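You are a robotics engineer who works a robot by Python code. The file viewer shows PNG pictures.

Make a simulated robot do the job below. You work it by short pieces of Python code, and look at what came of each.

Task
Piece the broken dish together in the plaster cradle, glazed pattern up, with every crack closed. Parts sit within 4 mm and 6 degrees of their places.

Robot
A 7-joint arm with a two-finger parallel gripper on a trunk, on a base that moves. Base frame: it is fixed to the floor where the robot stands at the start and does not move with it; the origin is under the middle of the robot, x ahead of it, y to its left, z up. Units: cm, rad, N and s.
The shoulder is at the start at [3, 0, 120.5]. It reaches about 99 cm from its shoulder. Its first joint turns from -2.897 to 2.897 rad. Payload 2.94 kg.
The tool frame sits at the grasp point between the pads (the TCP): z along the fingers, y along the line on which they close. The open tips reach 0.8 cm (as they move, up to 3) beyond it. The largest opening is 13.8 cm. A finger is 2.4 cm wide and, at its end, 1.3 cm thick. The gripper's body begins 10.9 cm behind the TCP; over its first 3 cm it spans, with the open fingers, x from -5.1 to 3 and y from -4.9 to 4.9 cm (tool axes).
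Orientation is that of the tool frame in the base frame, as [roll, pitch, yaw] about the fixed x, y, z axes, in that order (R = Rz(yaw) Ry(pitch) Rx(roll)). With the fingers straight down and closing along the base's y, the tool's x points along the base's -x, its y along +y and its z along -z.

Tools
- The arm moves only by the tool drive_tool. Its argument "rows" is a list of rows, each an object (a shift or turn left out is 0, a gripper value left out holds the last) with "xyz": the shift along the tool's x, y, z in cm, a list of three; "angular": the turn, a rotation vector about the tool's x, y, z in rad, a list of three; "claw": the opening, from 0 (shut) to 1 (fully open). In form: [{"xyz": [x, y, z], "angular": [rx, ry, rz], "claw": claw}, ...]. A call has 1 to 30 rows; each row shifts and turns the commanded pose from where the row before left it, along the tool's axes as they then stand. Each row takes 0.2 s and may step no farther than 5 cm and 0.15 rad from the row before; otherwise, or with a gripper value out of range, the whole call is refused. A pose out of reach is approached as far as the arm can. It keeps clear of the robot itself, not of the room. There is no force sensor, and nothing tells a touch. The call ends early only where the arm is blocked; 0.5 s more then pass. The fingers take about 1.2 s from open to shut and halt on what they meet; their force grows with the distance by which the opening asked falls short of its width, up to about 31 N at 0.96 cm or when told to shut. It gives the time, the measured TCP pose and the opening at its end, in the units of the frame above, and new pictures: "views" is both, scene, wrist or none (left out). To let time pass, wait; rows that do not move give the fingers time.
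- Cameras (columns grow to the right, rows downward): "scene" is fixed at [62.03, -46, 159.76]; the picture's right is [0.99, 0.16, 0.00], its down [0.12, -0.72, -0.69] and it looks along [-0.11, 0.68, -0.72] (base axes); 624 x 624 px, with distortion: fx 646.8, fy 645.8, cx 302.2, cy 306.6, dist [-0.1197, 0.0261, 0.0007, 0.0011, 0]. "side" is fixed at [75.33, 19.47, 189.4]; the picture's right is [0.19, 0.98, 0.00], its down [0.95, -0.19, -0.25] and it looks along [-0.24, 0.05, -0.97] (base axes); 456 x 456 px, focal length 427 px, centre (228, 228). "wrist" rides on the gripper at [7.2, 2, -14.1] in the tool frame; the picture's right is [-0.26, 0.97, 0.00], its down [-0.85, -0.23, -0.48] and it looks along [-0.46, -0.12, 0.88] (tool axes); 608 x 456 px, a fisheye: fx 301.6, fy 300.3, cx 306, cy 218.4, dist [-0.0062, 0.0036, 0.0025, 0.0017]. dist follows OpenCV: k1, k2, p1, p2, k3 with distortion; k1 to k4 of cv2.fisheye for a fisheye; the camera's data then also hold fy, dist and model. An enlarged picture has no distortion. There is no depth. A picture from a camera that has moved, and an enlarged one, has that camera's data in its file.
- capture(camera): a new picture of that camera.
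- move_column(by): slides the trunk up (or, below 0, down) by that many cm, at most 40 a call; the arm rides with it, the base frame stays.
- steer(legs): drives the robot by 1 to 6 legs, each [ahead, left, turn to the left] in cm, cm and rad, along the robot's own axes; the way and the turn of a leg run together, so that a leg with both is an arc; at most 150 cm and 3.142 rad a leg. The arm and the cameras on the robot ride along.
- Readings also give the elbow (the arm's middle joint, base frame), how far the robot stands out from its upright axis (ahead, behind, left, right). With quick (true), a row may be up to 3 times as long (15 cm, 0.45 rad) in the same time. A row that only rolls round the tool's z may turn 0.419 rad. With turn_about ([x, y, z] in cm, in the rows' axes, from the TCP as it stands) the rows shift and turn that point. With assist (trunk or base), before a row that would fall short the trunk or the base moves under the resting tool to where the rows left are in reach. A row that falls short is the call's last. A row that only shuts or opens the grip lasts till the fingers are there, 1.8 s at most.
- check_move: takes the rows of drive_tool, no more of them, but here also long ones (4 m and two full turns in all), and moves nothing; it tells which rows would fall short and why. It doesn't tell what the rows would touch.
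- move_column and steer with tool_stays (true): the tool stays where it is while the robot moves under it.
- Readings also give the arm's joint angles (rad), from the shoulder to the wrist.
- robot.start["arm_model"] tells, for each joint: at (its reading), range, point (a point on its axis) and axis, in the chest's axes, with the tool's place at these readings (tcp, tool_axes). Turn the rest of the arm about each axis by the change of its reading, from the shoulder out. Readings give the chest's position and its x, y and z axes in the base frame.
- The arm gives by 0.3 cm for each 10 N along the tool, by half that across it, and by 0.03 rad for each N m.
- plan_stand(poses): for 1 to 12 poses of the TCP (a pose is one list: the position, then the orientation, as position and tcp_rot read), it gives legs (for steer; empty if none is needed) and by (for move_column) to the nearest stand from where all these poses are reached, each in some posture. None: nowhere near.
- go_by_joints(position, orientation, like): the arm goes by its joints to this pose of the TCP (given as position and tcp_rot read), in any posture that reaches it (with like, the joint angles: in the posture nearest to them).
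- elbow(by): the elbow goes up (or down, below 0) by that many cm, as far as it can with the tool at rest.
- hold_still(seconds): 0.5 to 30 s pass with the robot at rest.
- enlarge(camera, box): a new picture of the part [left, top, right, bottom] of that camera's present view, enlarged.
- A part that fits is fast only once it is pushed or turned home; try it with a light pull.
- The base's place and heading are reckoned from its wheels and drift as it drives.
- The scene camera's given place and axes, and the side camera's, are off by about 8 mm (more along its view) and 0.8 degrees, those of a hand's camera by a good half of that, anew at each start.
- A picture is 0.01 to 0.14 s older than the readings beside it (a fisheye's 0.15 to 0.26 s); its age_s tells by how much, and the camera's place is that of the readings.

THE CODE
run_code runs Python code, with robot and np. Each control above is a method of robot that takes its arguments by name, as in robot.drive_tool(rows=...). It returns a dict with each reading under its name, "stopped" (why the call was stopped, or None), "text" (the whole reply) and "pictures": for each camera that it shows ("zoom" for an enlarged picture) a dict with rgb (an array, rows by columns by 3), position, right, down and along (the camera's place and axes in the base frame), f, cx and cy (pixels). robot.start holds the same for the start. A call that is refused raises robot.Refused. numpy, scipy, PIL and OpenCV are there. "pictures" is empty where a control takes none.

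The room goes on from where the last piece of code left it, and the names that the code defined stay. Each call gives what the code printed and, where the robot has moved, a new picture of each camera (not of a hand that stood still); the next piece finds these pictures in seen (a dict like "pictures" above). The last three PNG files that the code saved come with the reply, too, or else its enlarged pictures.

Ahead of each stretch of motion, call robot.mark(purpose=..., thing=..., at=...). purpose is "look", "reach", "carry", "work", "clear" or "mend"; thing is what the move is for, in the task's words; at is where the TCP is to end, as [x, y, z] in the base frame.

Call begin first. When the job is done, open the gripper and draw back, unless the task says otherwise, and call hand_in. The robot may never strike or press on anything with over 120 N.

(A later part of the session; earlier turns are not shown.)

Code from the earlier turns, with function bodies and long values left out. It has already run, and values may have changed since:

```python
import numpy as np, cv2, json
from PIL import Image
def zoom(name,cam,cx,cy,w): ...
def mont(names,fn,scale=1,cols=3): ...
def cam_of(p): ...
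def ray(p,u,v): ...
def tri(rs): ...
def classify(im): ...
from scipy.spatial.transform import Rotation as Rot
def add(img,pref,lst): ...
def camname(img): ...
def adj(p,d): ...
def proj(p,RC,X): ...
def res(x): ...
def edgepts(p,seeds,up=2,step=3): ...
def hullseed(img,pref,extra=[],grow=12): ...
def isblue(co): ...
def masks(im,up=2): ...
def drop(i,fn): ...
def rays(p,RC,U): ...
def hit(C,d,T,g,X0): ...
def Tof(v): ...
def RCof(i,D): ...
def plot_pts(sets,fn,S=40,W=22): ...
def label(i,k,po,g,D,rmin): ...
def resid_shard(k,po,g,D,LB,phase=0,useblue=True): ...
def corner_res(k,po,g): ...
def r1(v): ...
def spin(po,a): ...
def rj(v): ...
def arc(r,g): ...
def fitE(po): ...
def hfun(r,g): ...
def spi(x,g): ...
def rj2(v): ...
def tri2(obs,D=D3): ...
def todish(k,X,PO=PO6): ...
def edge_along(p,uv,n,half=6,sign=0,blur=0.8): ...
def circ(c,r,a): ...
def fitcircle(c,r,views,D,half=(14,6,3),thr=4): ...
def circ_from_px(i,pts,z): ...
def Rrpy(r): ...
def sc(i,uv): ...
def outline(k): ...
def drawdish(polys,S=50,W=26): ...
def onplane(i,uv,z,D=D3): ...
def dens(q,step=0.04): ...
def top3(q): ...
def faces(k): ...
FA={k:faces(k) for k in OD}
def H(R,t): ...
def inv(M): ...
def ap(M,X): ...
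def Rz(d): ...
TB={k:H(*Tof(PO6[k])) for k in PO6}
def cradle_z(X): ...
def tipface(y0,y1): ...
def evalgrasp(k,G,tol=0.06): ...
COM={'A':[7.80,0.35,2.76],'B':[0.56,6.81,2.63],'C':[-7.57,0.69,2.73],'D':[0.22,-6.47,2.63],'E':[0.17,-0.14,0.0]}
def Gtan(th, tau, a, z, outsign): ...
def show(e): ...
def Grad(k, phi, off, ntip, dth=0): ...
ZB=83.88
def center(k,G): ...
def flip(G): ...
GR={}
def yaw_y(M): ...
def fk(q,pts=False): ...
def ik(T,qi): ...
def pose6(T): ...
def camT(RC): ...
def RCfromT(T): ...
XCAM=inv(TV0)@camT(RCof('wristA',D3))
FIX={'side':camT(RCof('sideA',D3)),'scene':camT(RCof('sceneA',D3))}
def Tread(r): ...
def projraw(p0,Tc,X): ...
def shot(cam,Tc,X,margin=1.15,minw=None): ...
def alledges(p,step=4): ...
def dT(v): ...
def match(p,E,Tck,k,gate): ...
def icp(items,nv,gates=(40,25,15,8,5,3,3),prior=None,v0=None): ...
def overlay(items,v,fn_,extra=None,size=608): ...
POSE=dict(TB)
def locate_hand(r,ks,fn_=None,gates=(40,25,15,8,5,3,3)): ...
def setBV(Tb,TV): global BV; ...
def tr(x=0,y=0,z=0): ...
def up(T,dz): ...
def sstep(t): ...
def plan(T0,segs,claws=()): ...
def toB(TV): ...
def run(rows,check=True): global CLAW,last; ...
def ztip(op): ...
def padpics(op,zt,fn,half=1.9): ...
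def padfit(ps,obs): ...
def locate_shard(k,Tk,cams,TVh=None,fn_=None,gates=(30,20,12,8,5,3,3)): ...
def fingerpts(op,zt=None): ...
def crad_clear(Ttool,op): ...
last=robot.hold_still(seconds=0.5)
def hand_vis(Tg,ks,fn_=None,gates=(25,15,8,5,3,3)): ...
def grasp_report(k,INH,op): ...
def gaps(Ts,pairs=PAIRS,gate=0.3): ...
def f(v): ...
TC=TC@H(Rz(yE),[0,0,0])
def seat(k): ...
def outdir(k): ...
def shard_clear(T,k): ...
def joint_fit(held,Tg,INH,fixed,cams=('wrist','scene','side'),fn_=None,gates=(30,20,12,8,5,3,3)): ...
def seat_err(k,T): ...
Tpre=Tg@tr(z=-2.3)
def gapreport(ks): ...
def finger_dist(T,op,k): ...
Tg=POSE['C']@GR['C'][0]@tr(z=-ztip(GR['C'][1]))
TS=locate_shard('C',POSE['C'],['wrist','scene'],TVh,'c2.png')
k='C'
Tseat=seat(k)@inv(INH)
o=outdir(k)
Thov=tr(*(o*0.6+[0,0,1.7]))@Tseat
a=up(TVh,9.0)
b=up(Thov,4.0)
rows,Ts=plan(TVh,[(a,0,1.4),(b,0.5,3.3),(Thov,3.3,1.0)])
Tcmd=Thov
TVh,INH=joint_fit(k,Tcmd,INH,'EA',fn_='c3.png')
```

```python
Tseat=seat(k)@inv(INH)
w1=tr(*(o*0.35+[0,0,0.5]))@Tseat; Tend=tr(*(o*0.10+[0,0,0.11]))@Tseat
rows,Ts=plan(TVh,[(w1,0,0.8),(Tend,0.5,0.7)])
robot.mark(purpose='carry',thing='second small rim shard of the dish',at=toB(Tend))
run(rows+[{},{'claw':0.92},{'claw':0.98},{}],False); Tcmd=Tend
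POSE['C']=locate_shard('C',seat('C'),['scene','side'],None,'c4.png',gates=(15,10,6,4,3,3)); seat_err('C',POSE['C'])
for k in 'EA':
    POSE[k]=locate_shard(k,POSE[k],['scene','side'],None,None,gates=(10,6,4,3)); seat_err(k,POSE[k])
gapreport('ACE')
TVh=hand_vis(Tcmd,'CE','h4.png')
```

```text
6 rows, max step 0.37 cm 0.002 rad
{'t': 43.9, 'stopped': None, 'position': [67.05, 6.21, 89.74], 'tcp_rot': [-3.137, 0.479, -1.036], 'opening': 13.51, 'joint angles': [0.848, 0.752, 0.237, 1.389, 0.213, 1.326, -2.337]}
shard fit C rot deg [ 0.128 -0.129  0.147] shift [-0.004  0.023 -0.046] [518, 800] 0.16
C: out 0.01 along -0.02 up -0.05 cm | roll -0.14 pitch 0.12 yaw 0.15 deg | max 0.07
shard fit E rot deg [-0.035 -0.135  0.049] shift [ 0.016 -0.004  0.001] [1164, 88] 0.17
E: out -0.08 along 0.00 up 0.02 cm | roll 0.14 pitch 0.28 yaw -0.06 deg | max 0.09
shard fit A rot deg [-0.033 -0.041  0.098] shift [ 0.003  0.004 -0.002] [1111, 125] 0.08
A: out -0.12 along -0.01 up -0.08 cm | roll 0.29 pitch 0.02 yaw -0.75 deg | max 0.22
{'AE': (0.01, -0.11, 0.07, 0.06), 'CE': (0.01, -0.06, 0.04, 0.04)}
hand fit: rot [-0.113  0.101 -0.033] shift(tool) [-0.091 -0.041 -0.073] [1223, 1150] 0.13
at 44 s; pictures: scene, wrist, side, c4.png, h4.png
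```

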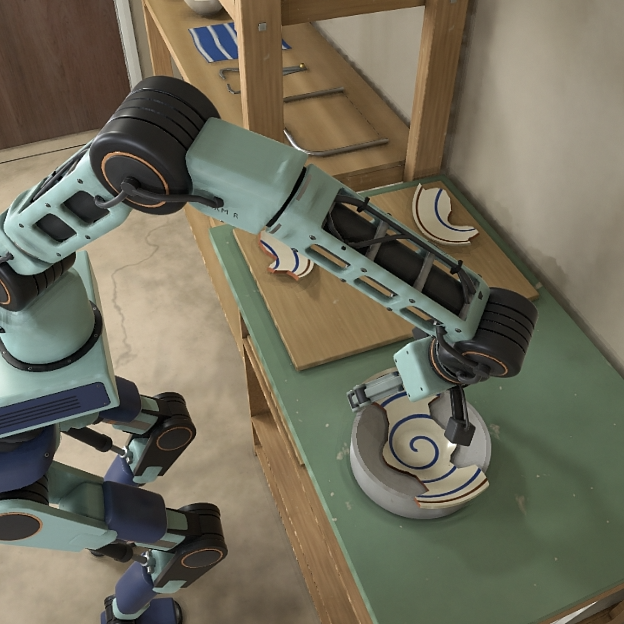

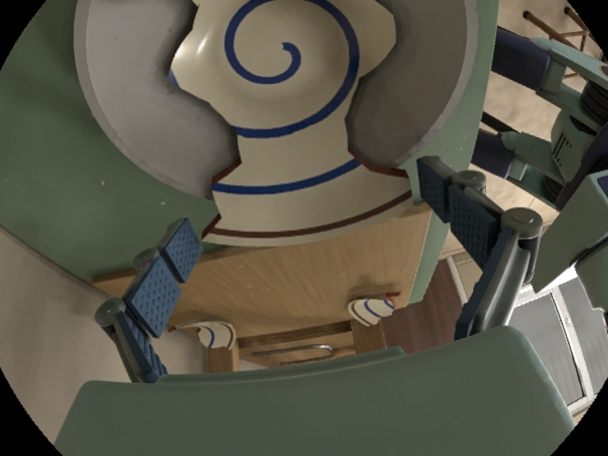

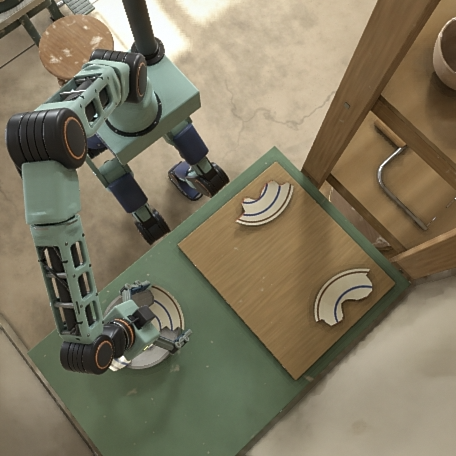

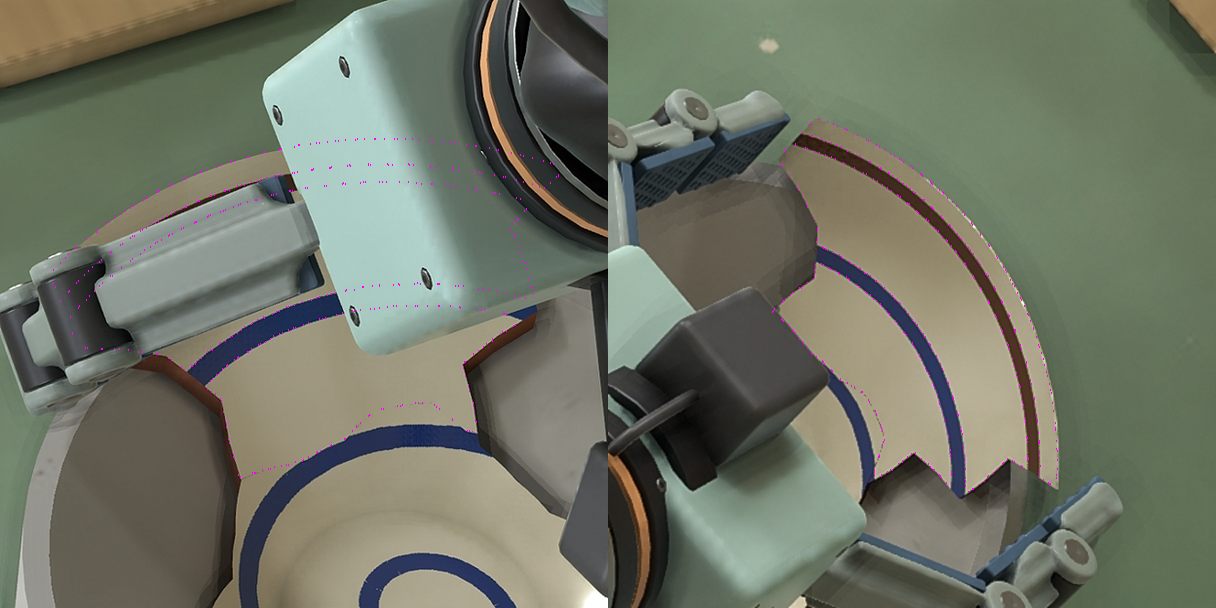

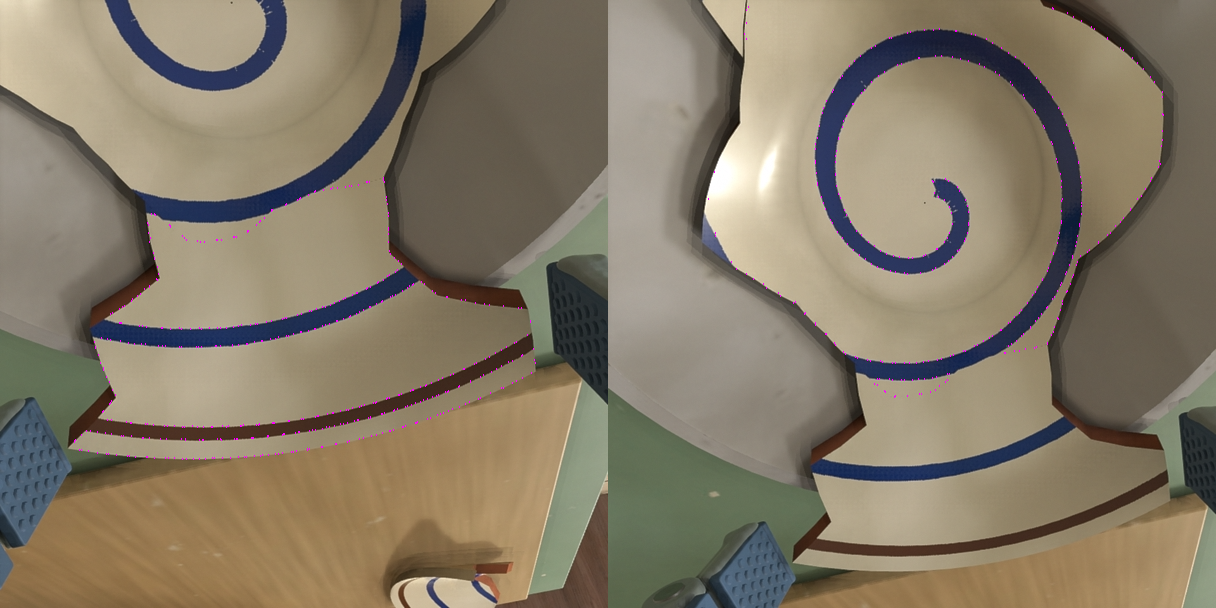

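```python
k='B'; G,w=GR[k]
Tg=POSE[k]@G@tr(z=-ztip(w)); Tpre=Tg@tr(z=-2.0)
a=TVh@tr(z=-6.5); b=Tg@tr(z=-8.0)
rows,Ts=plan(TVh,[(a,0,1.0),(b,0.5,2.8),(Tpre,2.7,1.1)],[(0.64,1.2,1.6)])
print([round(float(ap(T,fingerpts(13.5,2.0))[:,2].min()),1) for T in Ts],[round(finger_dist(T,13.5,'C'),1) for T in Ts[:8]])
robot.mark(purpose='clear',thing='second small rim shard of the dish',at=toB(Ts[3]))
robot.mark(purpose='reach',thing='first large rim shard of the dish',at=toB(Tg))
run(rows+[{},{}]); Tcmd=Tpre
TVh=hand_vis(Tcmd,'B','h5.png',gates=(40,25,15,8,5,3,3))
for kk in 'EAC':
    POSE[kk]=locate_shard(kk,POSE[kk],['scene','side'],None,None,gates=(10,6,4,3)); seat_err(kk,POSE[kk])
gapreport('ACE')
pp=padpics(last['opening'],ztip(last['opening']),'p4.png')
```

```text
19 rows, max step 4.30 cm 0.055 rad
[88.0, 89.4, 91.2, 92.6, 93.1, 93.1, 93.0, 92.9, 92.9, 92.8, 92.8, 92.8, 92.7, 92.6, 91.7, 90.2, 88.5, 87.2, 86.7] [0.5, 1.7, 3.6, 4.8, 4.7, 4.6, 5.7, 8.0]
check: every row is in reach
{'t': 48.2, 'stopped': None, 'position': [46.41, 34.9, 88.96], 'tcp_rot': [-3.138, 0.005, -1.154], 'opening': 8.82, 'joint angles': [0.087, 0.33, 0.382, 2.056, -0.168, 0.78, -1.091]}
hand fit: rot [ 0.016 -0.079 -0.115] shift(tool) [-0.011  0.048  0.054] [1367] 0.07
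shard fit E rot deg [-0.073  0.083 -0.091] shift [-0.004 -0.001 -0.006] [1210, 755] 0.14
E: out -0.08 along -0.00 up 0.01 cm | roll 0.03 pitch 0.30 yaw -0.15 deg | max 0.10
shard fit A rot deg [-0.006  0.005 -0.004] shift [ 0.002 -0.003  0.005] [1101, 666] 0.09
A: out -0.12 along -0.01 up -0.07 cm | roll 0.28 pitch 0.02 yaw -0.75 deg | max 0.22
shard fit C rot deg [-0.006 -0.161  0.018] shift [ 0.002 -0.003  0.   ] [1396, 800] 0.15
C: out 0.00 along -0.02 up -0.05 cm | roll -0.15 pitch 0.28 yaw 0.16 deg | max 0.07
{'AE': (0.01, -0.11, 0.07, 0.04), 'CE': (0.0, -0.07, 0.03, 0.03)}
at 48 s; pictures: scene, wrist, side, h5.png, p4.png
```

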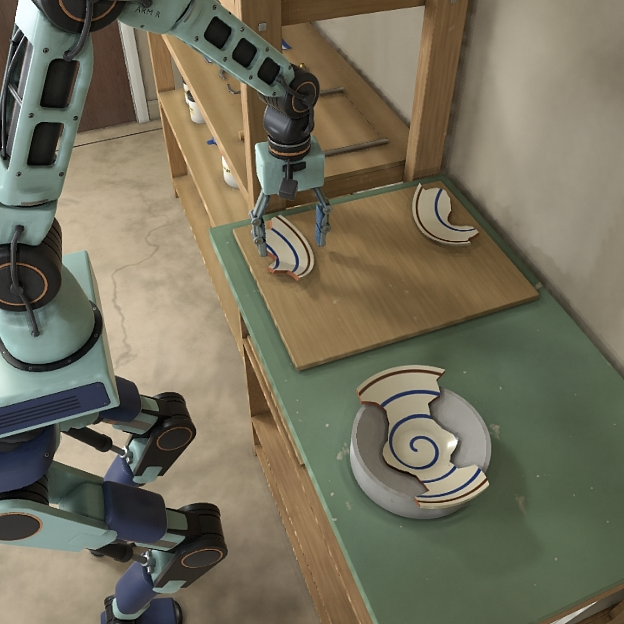

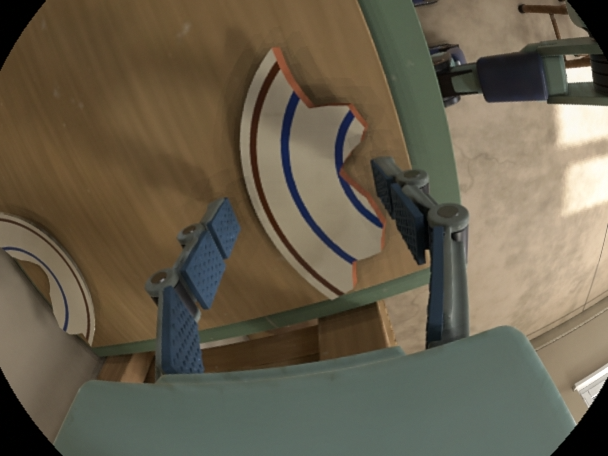

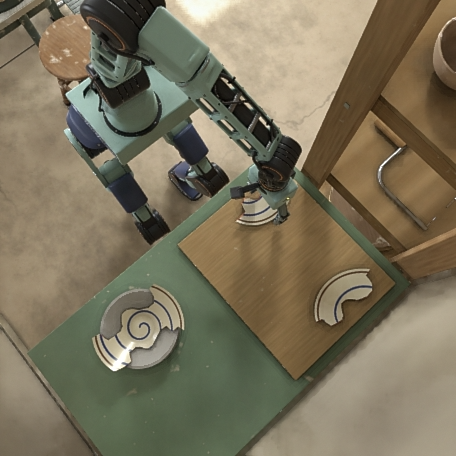

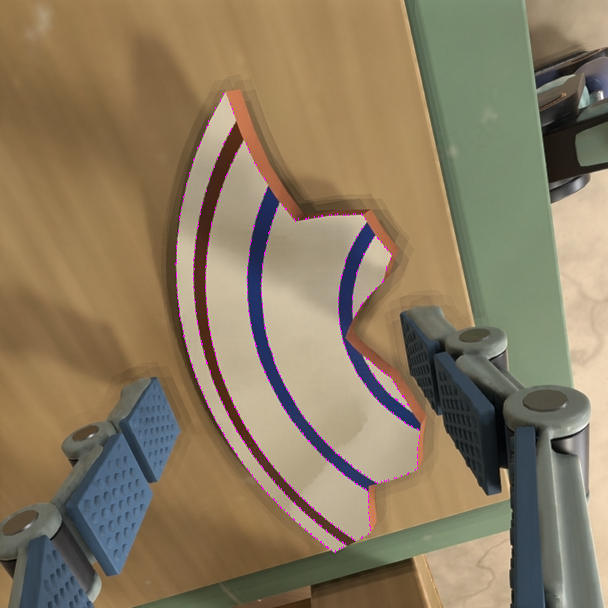

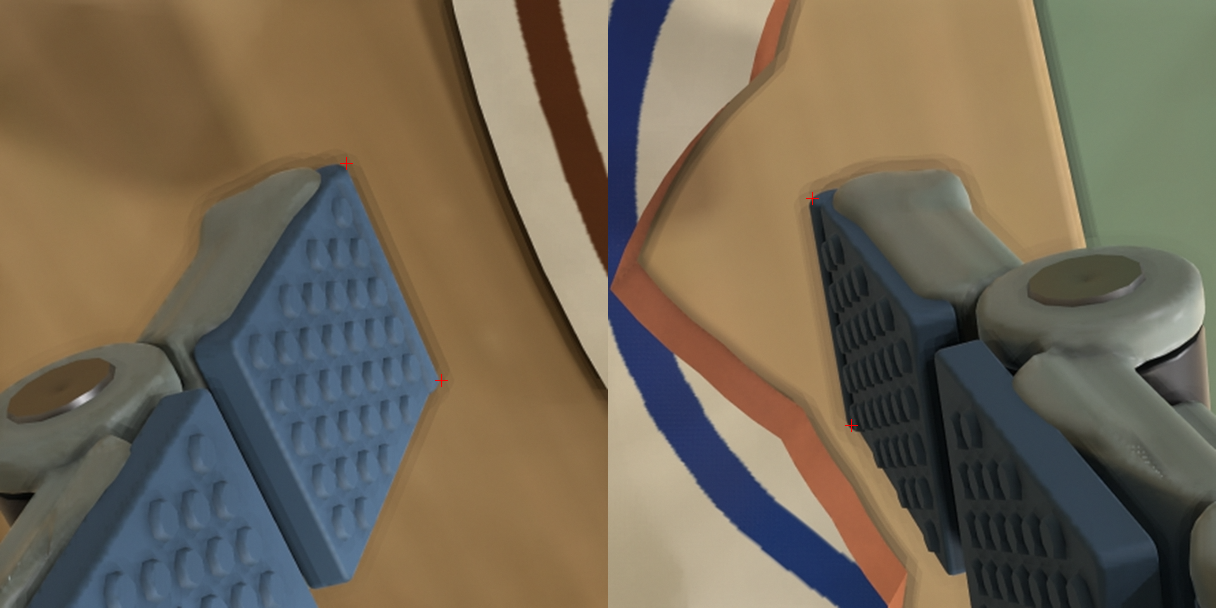

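```python
setBV(Tread(last),TVh)
Tg=POSE[k]@G@tr(z=-ztip(w)+0.01)
rows,Ts=plan(TVh,[(Tg,0,1.0)],[(0.585,0.4,0.6)])
rows+=[{},{'claw':0.535},{'claw':0.48},{},{}]
robot.mark(purpose='reach',thing='first large rim shard of the dish',at=toB(Tg))
run(rows,False); Tcmd=Tg
INH=inv(Tcmd)@POSE[k]
TVh,INH=joint_fit(k,Tcmd,INH,'D',fn_='b1.png',gates=(20,12,8,5,3,3)); grasp_report(k,INH,last['opening'])
d=inv(POSE[k])@TVh@INH; print('moved',ap(d,COM[k])-COM[k],np.degrees(Rot.from_matrix(d[:3,:3]).as_rotvec()))
pp=padpics(last['opening'],ztip(last['opening']),'p5.png')
```

```text
5 rows, max step 0.60 cm 0.001 rad
{'t': 50.8, 'stopped': None, 'position': [46.47, 34.9, 87.07], 'tcp_rot': [-3.14, 0.001, -1.156], 'opening': 7.15, 'joint angles': [0.072, 0.368, 0.37, 2.066, -0.192, 0.737, -1.068]}
hand: rot [-0.056  0.108  0.04 ] shift [-0.008 -0.009 -0.037] | in hand: rot [0.345 0.226 0.262] shift [-0.003  0.044 -0.009] [1311, 797, 1142, 653] 0.08
{'w': 7.2, 'mid': -0.05, 'board': 0.08, 'crad': -0.0, 'hx': [-1.2, 1.19], 'lx': [-1.17, 0.91], 'hz': [-0.12, -0.0], 'lz': [-0.53, -0.39], 'com': [-0.47, 0.46, -0.73]}
moved [-0.008  0.032  0.026] [0.281 0.159 0.173]
at 51 s; pictures: scene, wrist, side, b1.png, p5.png
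```

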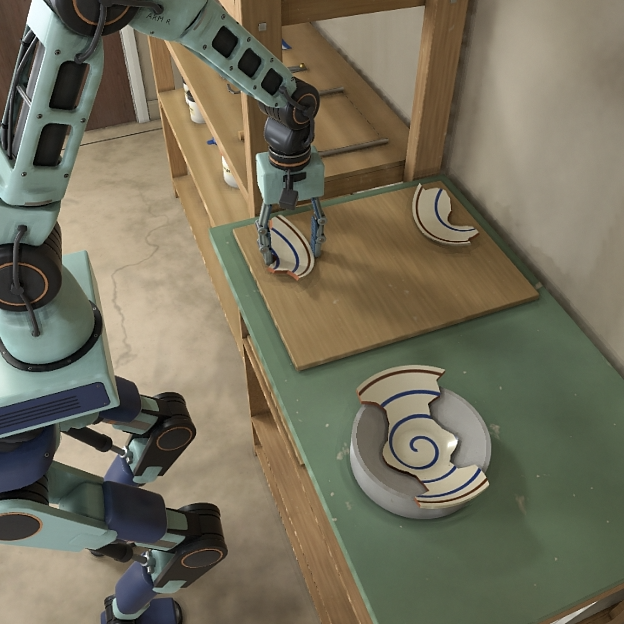

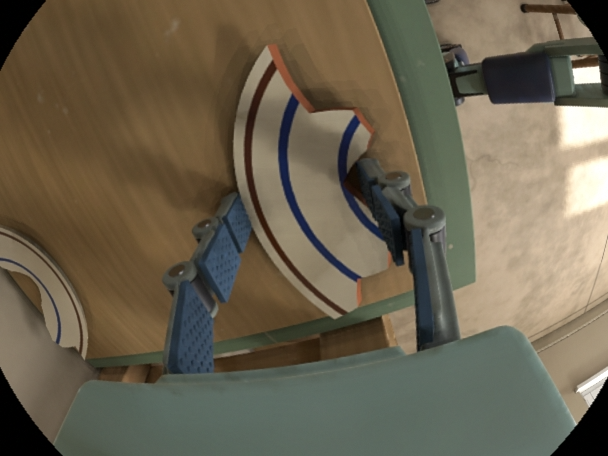

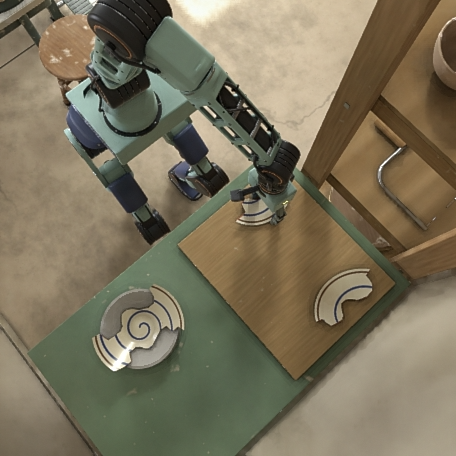

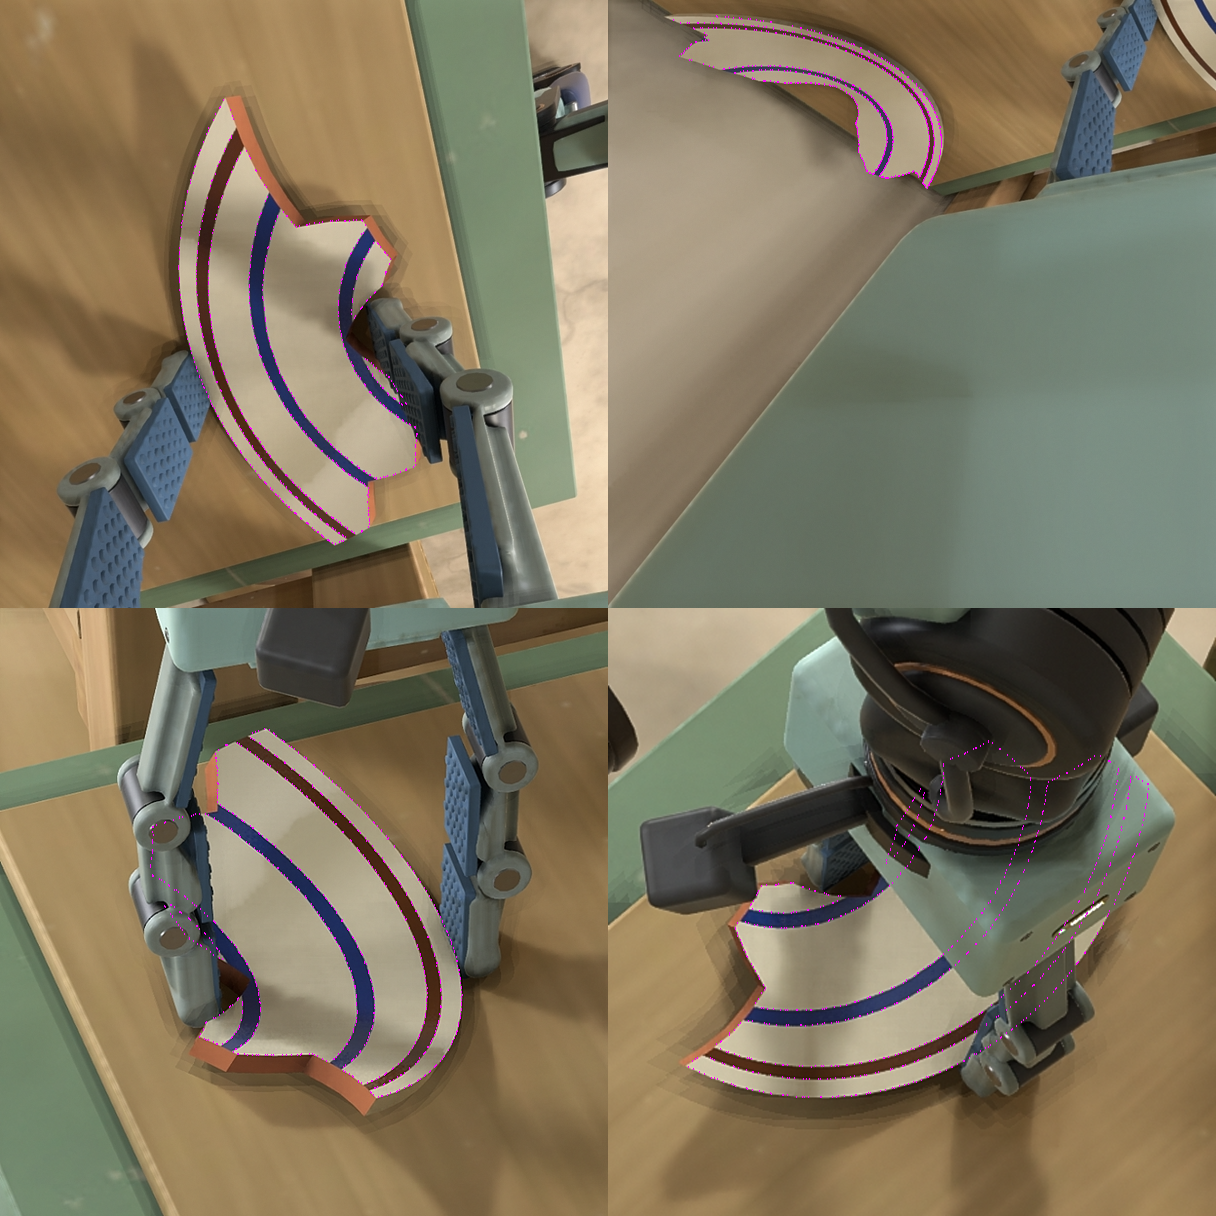

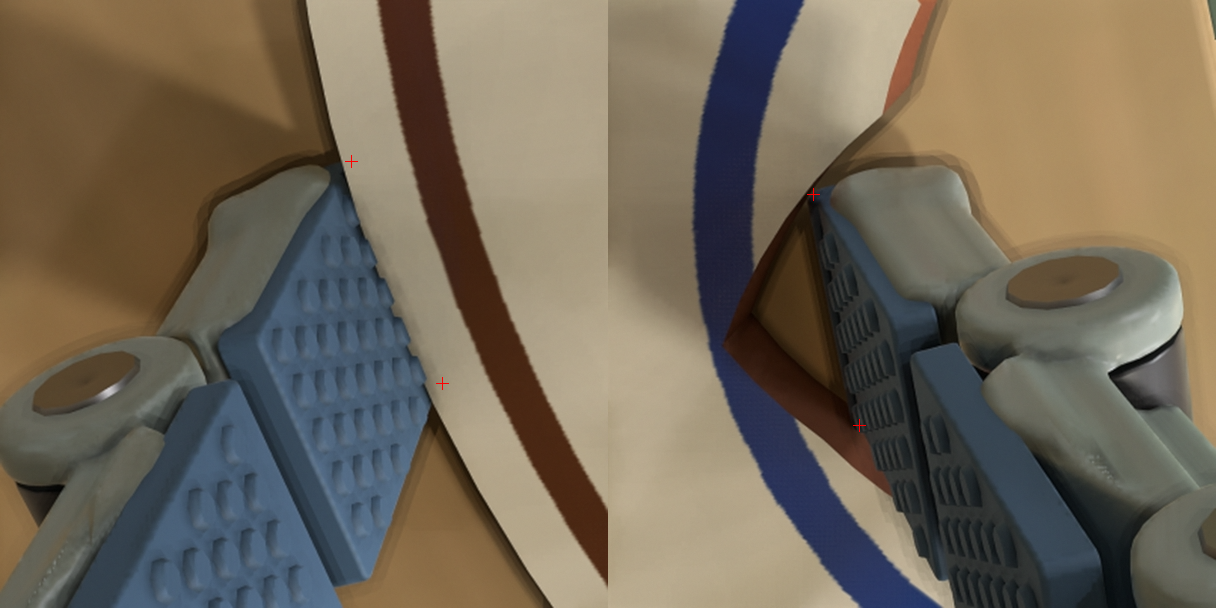

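```python
a=up(TVh,1.2)
rows,Ts=plan(TVh,[(a,0,0.8)])
robot.mark(purpose='carry',thing='first large rim shard of the dish',at=toB(seat(k)@inv(INH)))
run(rows+[{},{}],False); Tcmd=a
TVh,INH=joint_fit(k,Tcmd,INH,'D',fn_='b2.png',gates=(30,20,12,8,5,3,3)); grasp_report(k,INH,last['opening'])
```

```text
4 rows, max step 0.42 cm 0.000 rad
{'t': 52.1, 'stopped': None, 'position': [46.42, 34.8, 88.11], 'tcp_rot': [-3.138, 0.001, -1.156], 'opening': 6.7, 'joint angles': [0.079, 0.346, 0.377, 2.061, -0.18, 0.761, -1.079]}
hand: rot [0.182 0.062 0.029] shift [-0.012  0.028  0.145] | in hand: rot [-0.546 -0.3    0.186] shift [-0.021  0.317 -1.039] [1187, 1244, 1112, 670] 0.09
Traceback (most recent call last):
  File "code45", line 5, in <module>
    TVh,INH=joint_fit(k,Tcmd,INH,'D',fn_='b2.png',gates=(30,20,12,8,5,3,3)); grasp_report(k,INH,last['opening'])
                                                                             ~~~~~~~~~~~~^^^^^^^^^^^^^^^^^^^^^^^
  File "code34", line 18, in grasp_report
    G=inv(INH)@tr(z=ztip(op)); print(show(evalgrasp(k,G)))
                                     ~~~~^^^^^^^^^^^^^^^^
  File "code19", line 24, in show
    def show(e): return {k:np.round(v,2).tolist() for k,v in e.items()}
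                                                             ^^^^^^^
AttributeError: 'NoneType' object has no attribute 'items'
at 53 s; pictures: scene, wrist, side, b2.png
```

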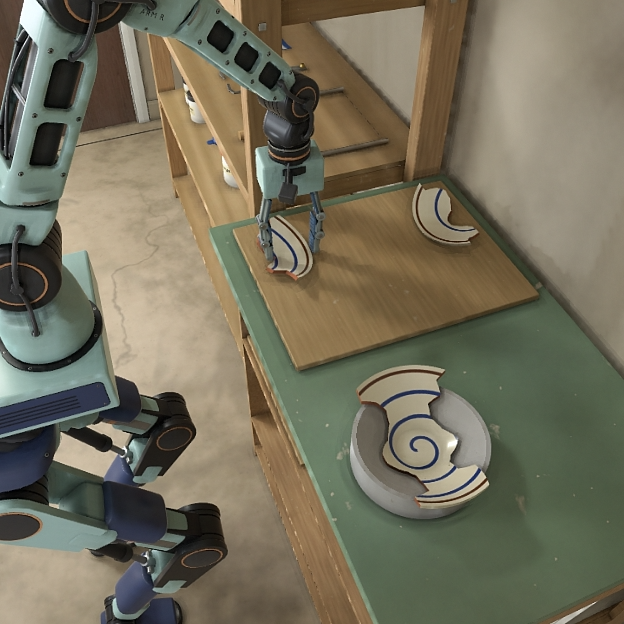

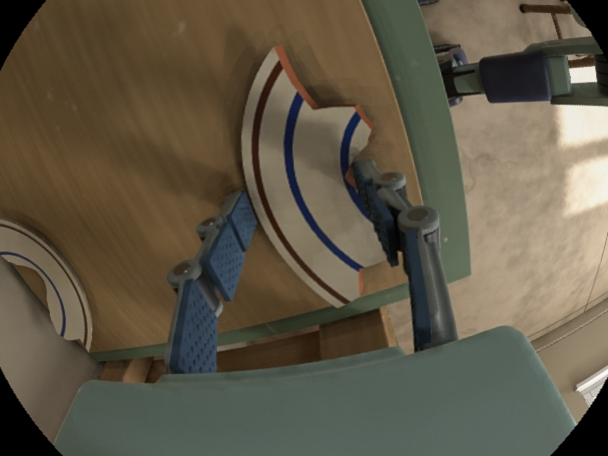

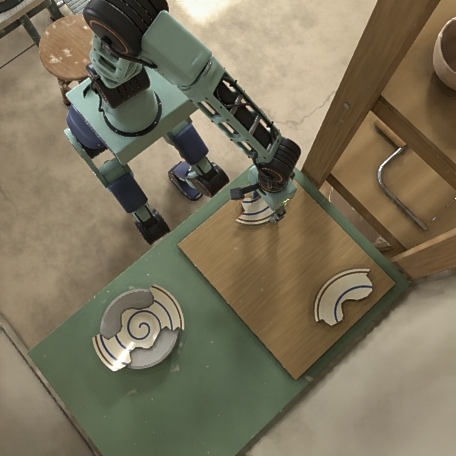

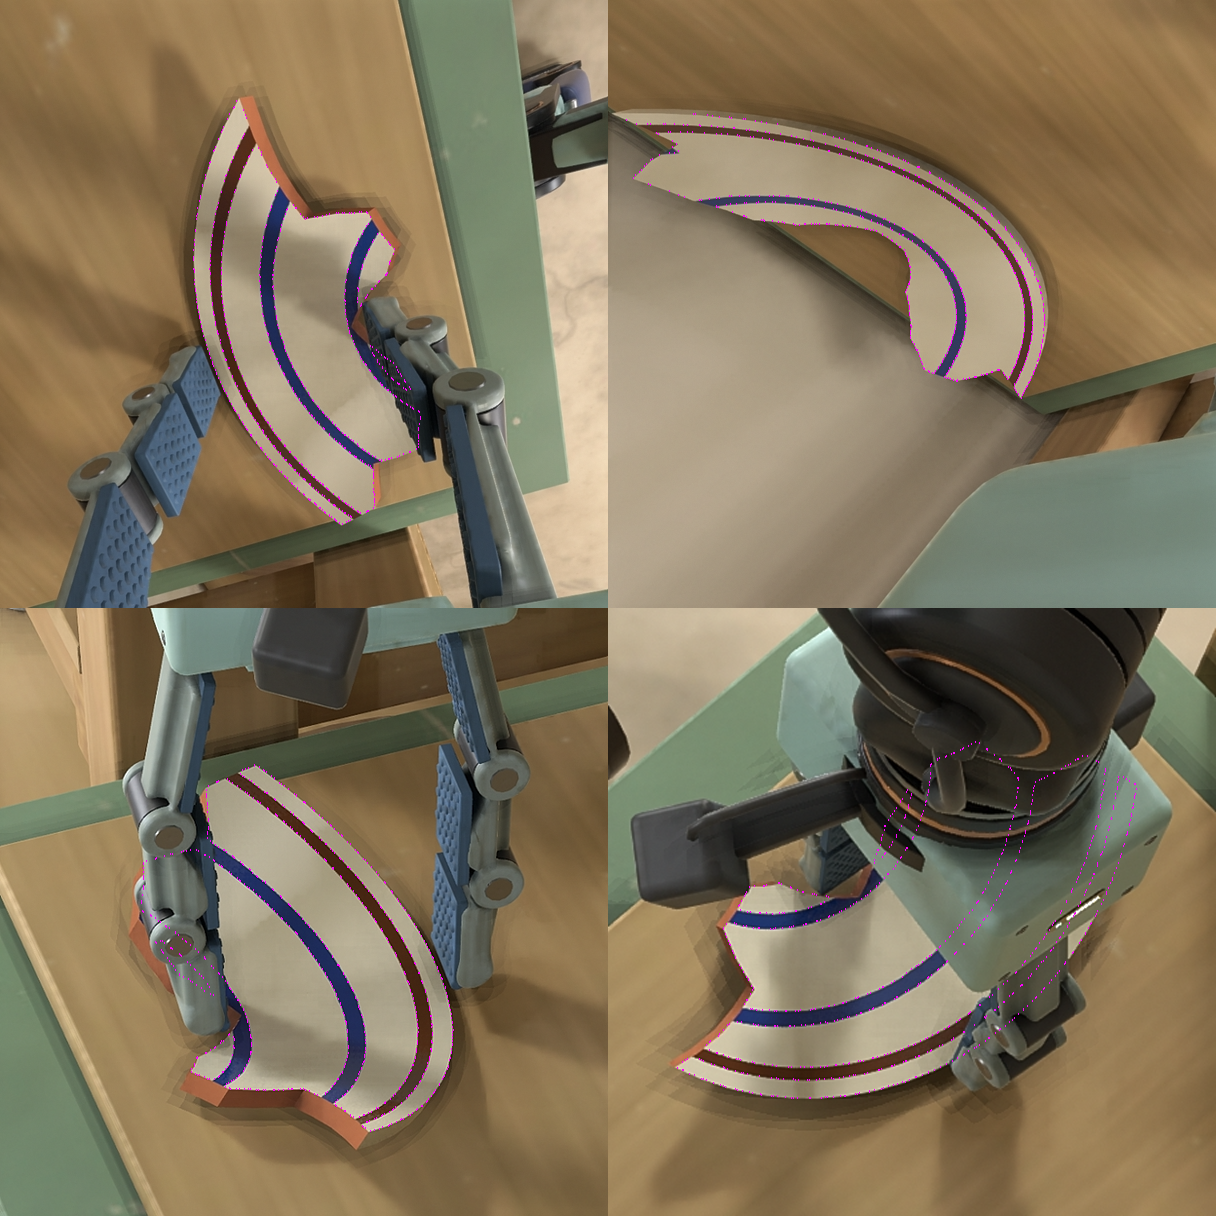

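```python
POSE['B']=TVh@INH
d=inv(TB['B'])@POSE['B']; print('moved',ap(d,COM['B'])-COM['B'],np.degrees(Rot.from_matrix(d[:3,:3]).as_rotvec()),'lowest',ap(POSE['B'],FA['B'])[:,2].min())
UU=np.array([np.cos(np.radians(29.85)),np.sin(np.radians(29.85)),0]); VV=np.array([-UU[1],UU[0],0])
def uv_(X): return np.c_[np.atleast_2d(X)@UU,np.atleast_2d(X)@VV]
def W(u,v,z): return u*UU+v*VV+np.array([0,0,z])
print(uv_(np.array([[51.23,11.605,0],[34.363,40.981,0],[71.385,62.178,0],[88.3,33.09,0]])))
def rectify(cam,Tc,u0,u1,v0,v1,z,S=60):
    Xc=np.array([W(u,v,z) for u in(u0,u1) for v in(v0,v1)]); p=shot(cam,Tc,Xc)
    us=np.arange(u0,u1,1/S); vs=np.arange(v0,v1,1/S); Ug,Vg=np.meshgrid(us,vs)
    X=Ug[...,None]*UU+Vg[...,None]*VV+[0,0,z]; q=proj(p,RCfromT(Tc),X).astype(np.float32)
    im=cv2.remap(p['rgb'],q[...,0],q[...,1],cv2.INTER_CUBIC)
    for u in np.arange(np.ceil(u0),u1): cv2.line(im,(int((u-u0)*S),0),(int((u-u0)*S),14),(255,0,0)); cv2.putText(im,str(int(u)),(int((u-u0)*S)+2,26),0,.45,(255,255,255))
    for v in np.arange(np.ceil(v0),v1): cv2.line(im,(0,int((v-v0)*S)),(14,int((v-v0)*S)),(255,0,0)); cv2.putText(im,str(int(v)),(16,int((v-v0)*S)+5),0,.45,(255,255,255))
    return im
ims=[rectify('wrist',TVh@XCAM,47.5,53.5,0,10,ZB),rectify('side',FIX['side'],47.5,53.5,-17,-7,ZB),rectify('scene',FIX['scene'],47.5,53.5,-17,-7,ZB),rectify('side',FIX['side'],77,83,-20,-10,ZB),rectify('scene',FIX['scene'],77,83,-20,-10,ZB)]
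Image.fromarray(np.hstack(ims)).save('be.png')
```

```text
moved [-0.082 -0.199 -0.118] [-0.087 -0.199  0.3  ] lowest 83.84108007299791
[[ 50.21  -15.433]
 [ 50.202  18.441]
 [ 92.862  18.398]
 [ 93.055 -15.25 ]]
at 53 s; pictures: be.png
```

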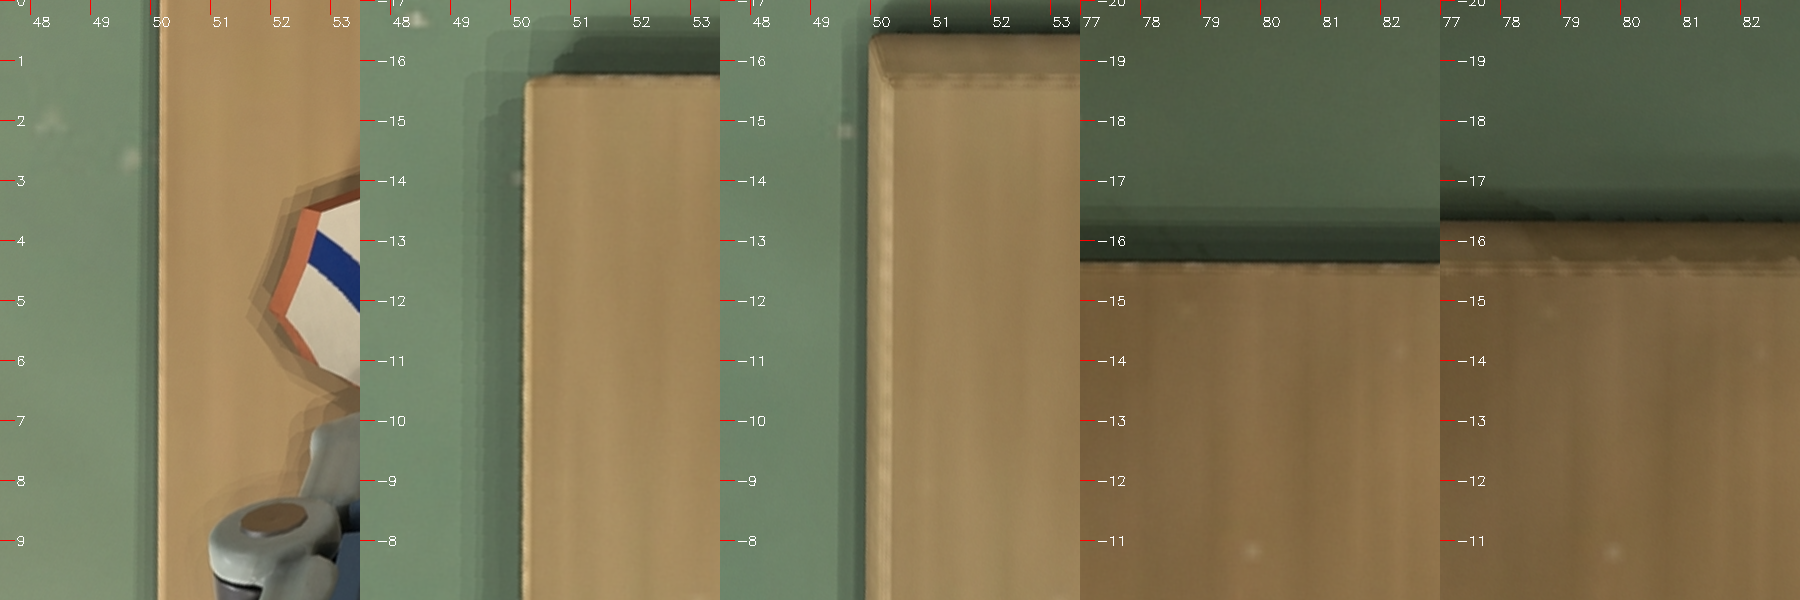

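```python
TB['B']=POSE['B']; k='B'
G,w=center('B',Grad('B',84,-0.3,0.2)); G=flip(G) if abs((yaw_y(TB[k]@G)-204+180)%360-180)>90 else G
Gw=TB[k]@G; yv=Gw[:3,1]; print(w,uv_(ap(Gw,[[1.2,w/2,0],[-1.2,w/2,0]])),yaw_y(Gw))
push=(uv_(ap(Gw,[[1.2,w/2,0],[-1.2,w/2,0]]))[:,0].max()-49.8)/abs(yv@UU); print('push',push)
op=8.1
T1=Gw@tr(z=-ztip(op)); T2=T1@tr(y=push+(op-w)/2)
rows,Ts=plan(TVh,[(T1,0.4,0.7),(T2,0.9,1.7)],[(op/13.8,0,0.4)])
print([round(finger_dist(T,op,'B'),2) for T in Ts[1:7]],[round(float(ap(T,fingerpts(op))[:,2].min()-ZB),2) for T in Ts])
robot.mark(purpose='mend',thing='first large rim shard of the dish',at=toB(T2))
run(rows+[{},{}],False); Tcmd=T2
INH=inv(Tcmd)@tr(*(yv*push))@POSE[k]
TVh,INH=joint_fit(k,Tcmd,INH,'D',fn_='b3.png',gates=(30,20,12,8,5,3,3)); POSE[k]=TVh@INH
d=inv(TB['B'])@POSE['B']; print('moved',ap(POSE[k],COM[k])-ap(TB[k],COM[k]),np.degrees(Rot.from_matrix(d[:3,:3]).as_rotvec()),'lowest',ap(POSE['B'],FA['B'])[:,2].min())
```

```text
7.170664623549534 [[53.734  6.577]
 [53.956  8.966]] 204.5439126510307
push 4.174263280981878
13 rows, max step 0.85 cm 0.004 rad
[0.64, 0.51, 0.38, 0.32, 0.12, 0.0] [1.3, 1.3, 1.09, 0.63, 0.25, 0.2, 0.2, 0.2, 0.2, 0.2, 0.2, 0.2, 0.2]
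{'t': 56.3, 'stopped': None, 'position': [42.12, 32.89, 86.95], 'tcp_rot': [-3.137, 0.001, -1.146], 'opening': 8.07, 'joint angles': [0.066, 0.269, 0.394, 2.22, -0.164, 0.674, -1.051]}
hand: rot [ 0.18   0.012 -0.072] shift [ 0.034 -0.024 -0.055] | in hand: rot [-0.368 -1.178  3.078] shift [ 0.178  0.074 -0.013] [1330, 1129, 1254, 699] 0.1
moved [-3.619 -1.878 -0.   ] [-0.194 -1.248  3.128] lowest 83.83456231909165
at 56 s; pictures: scene, wrist, side, b3.png
```

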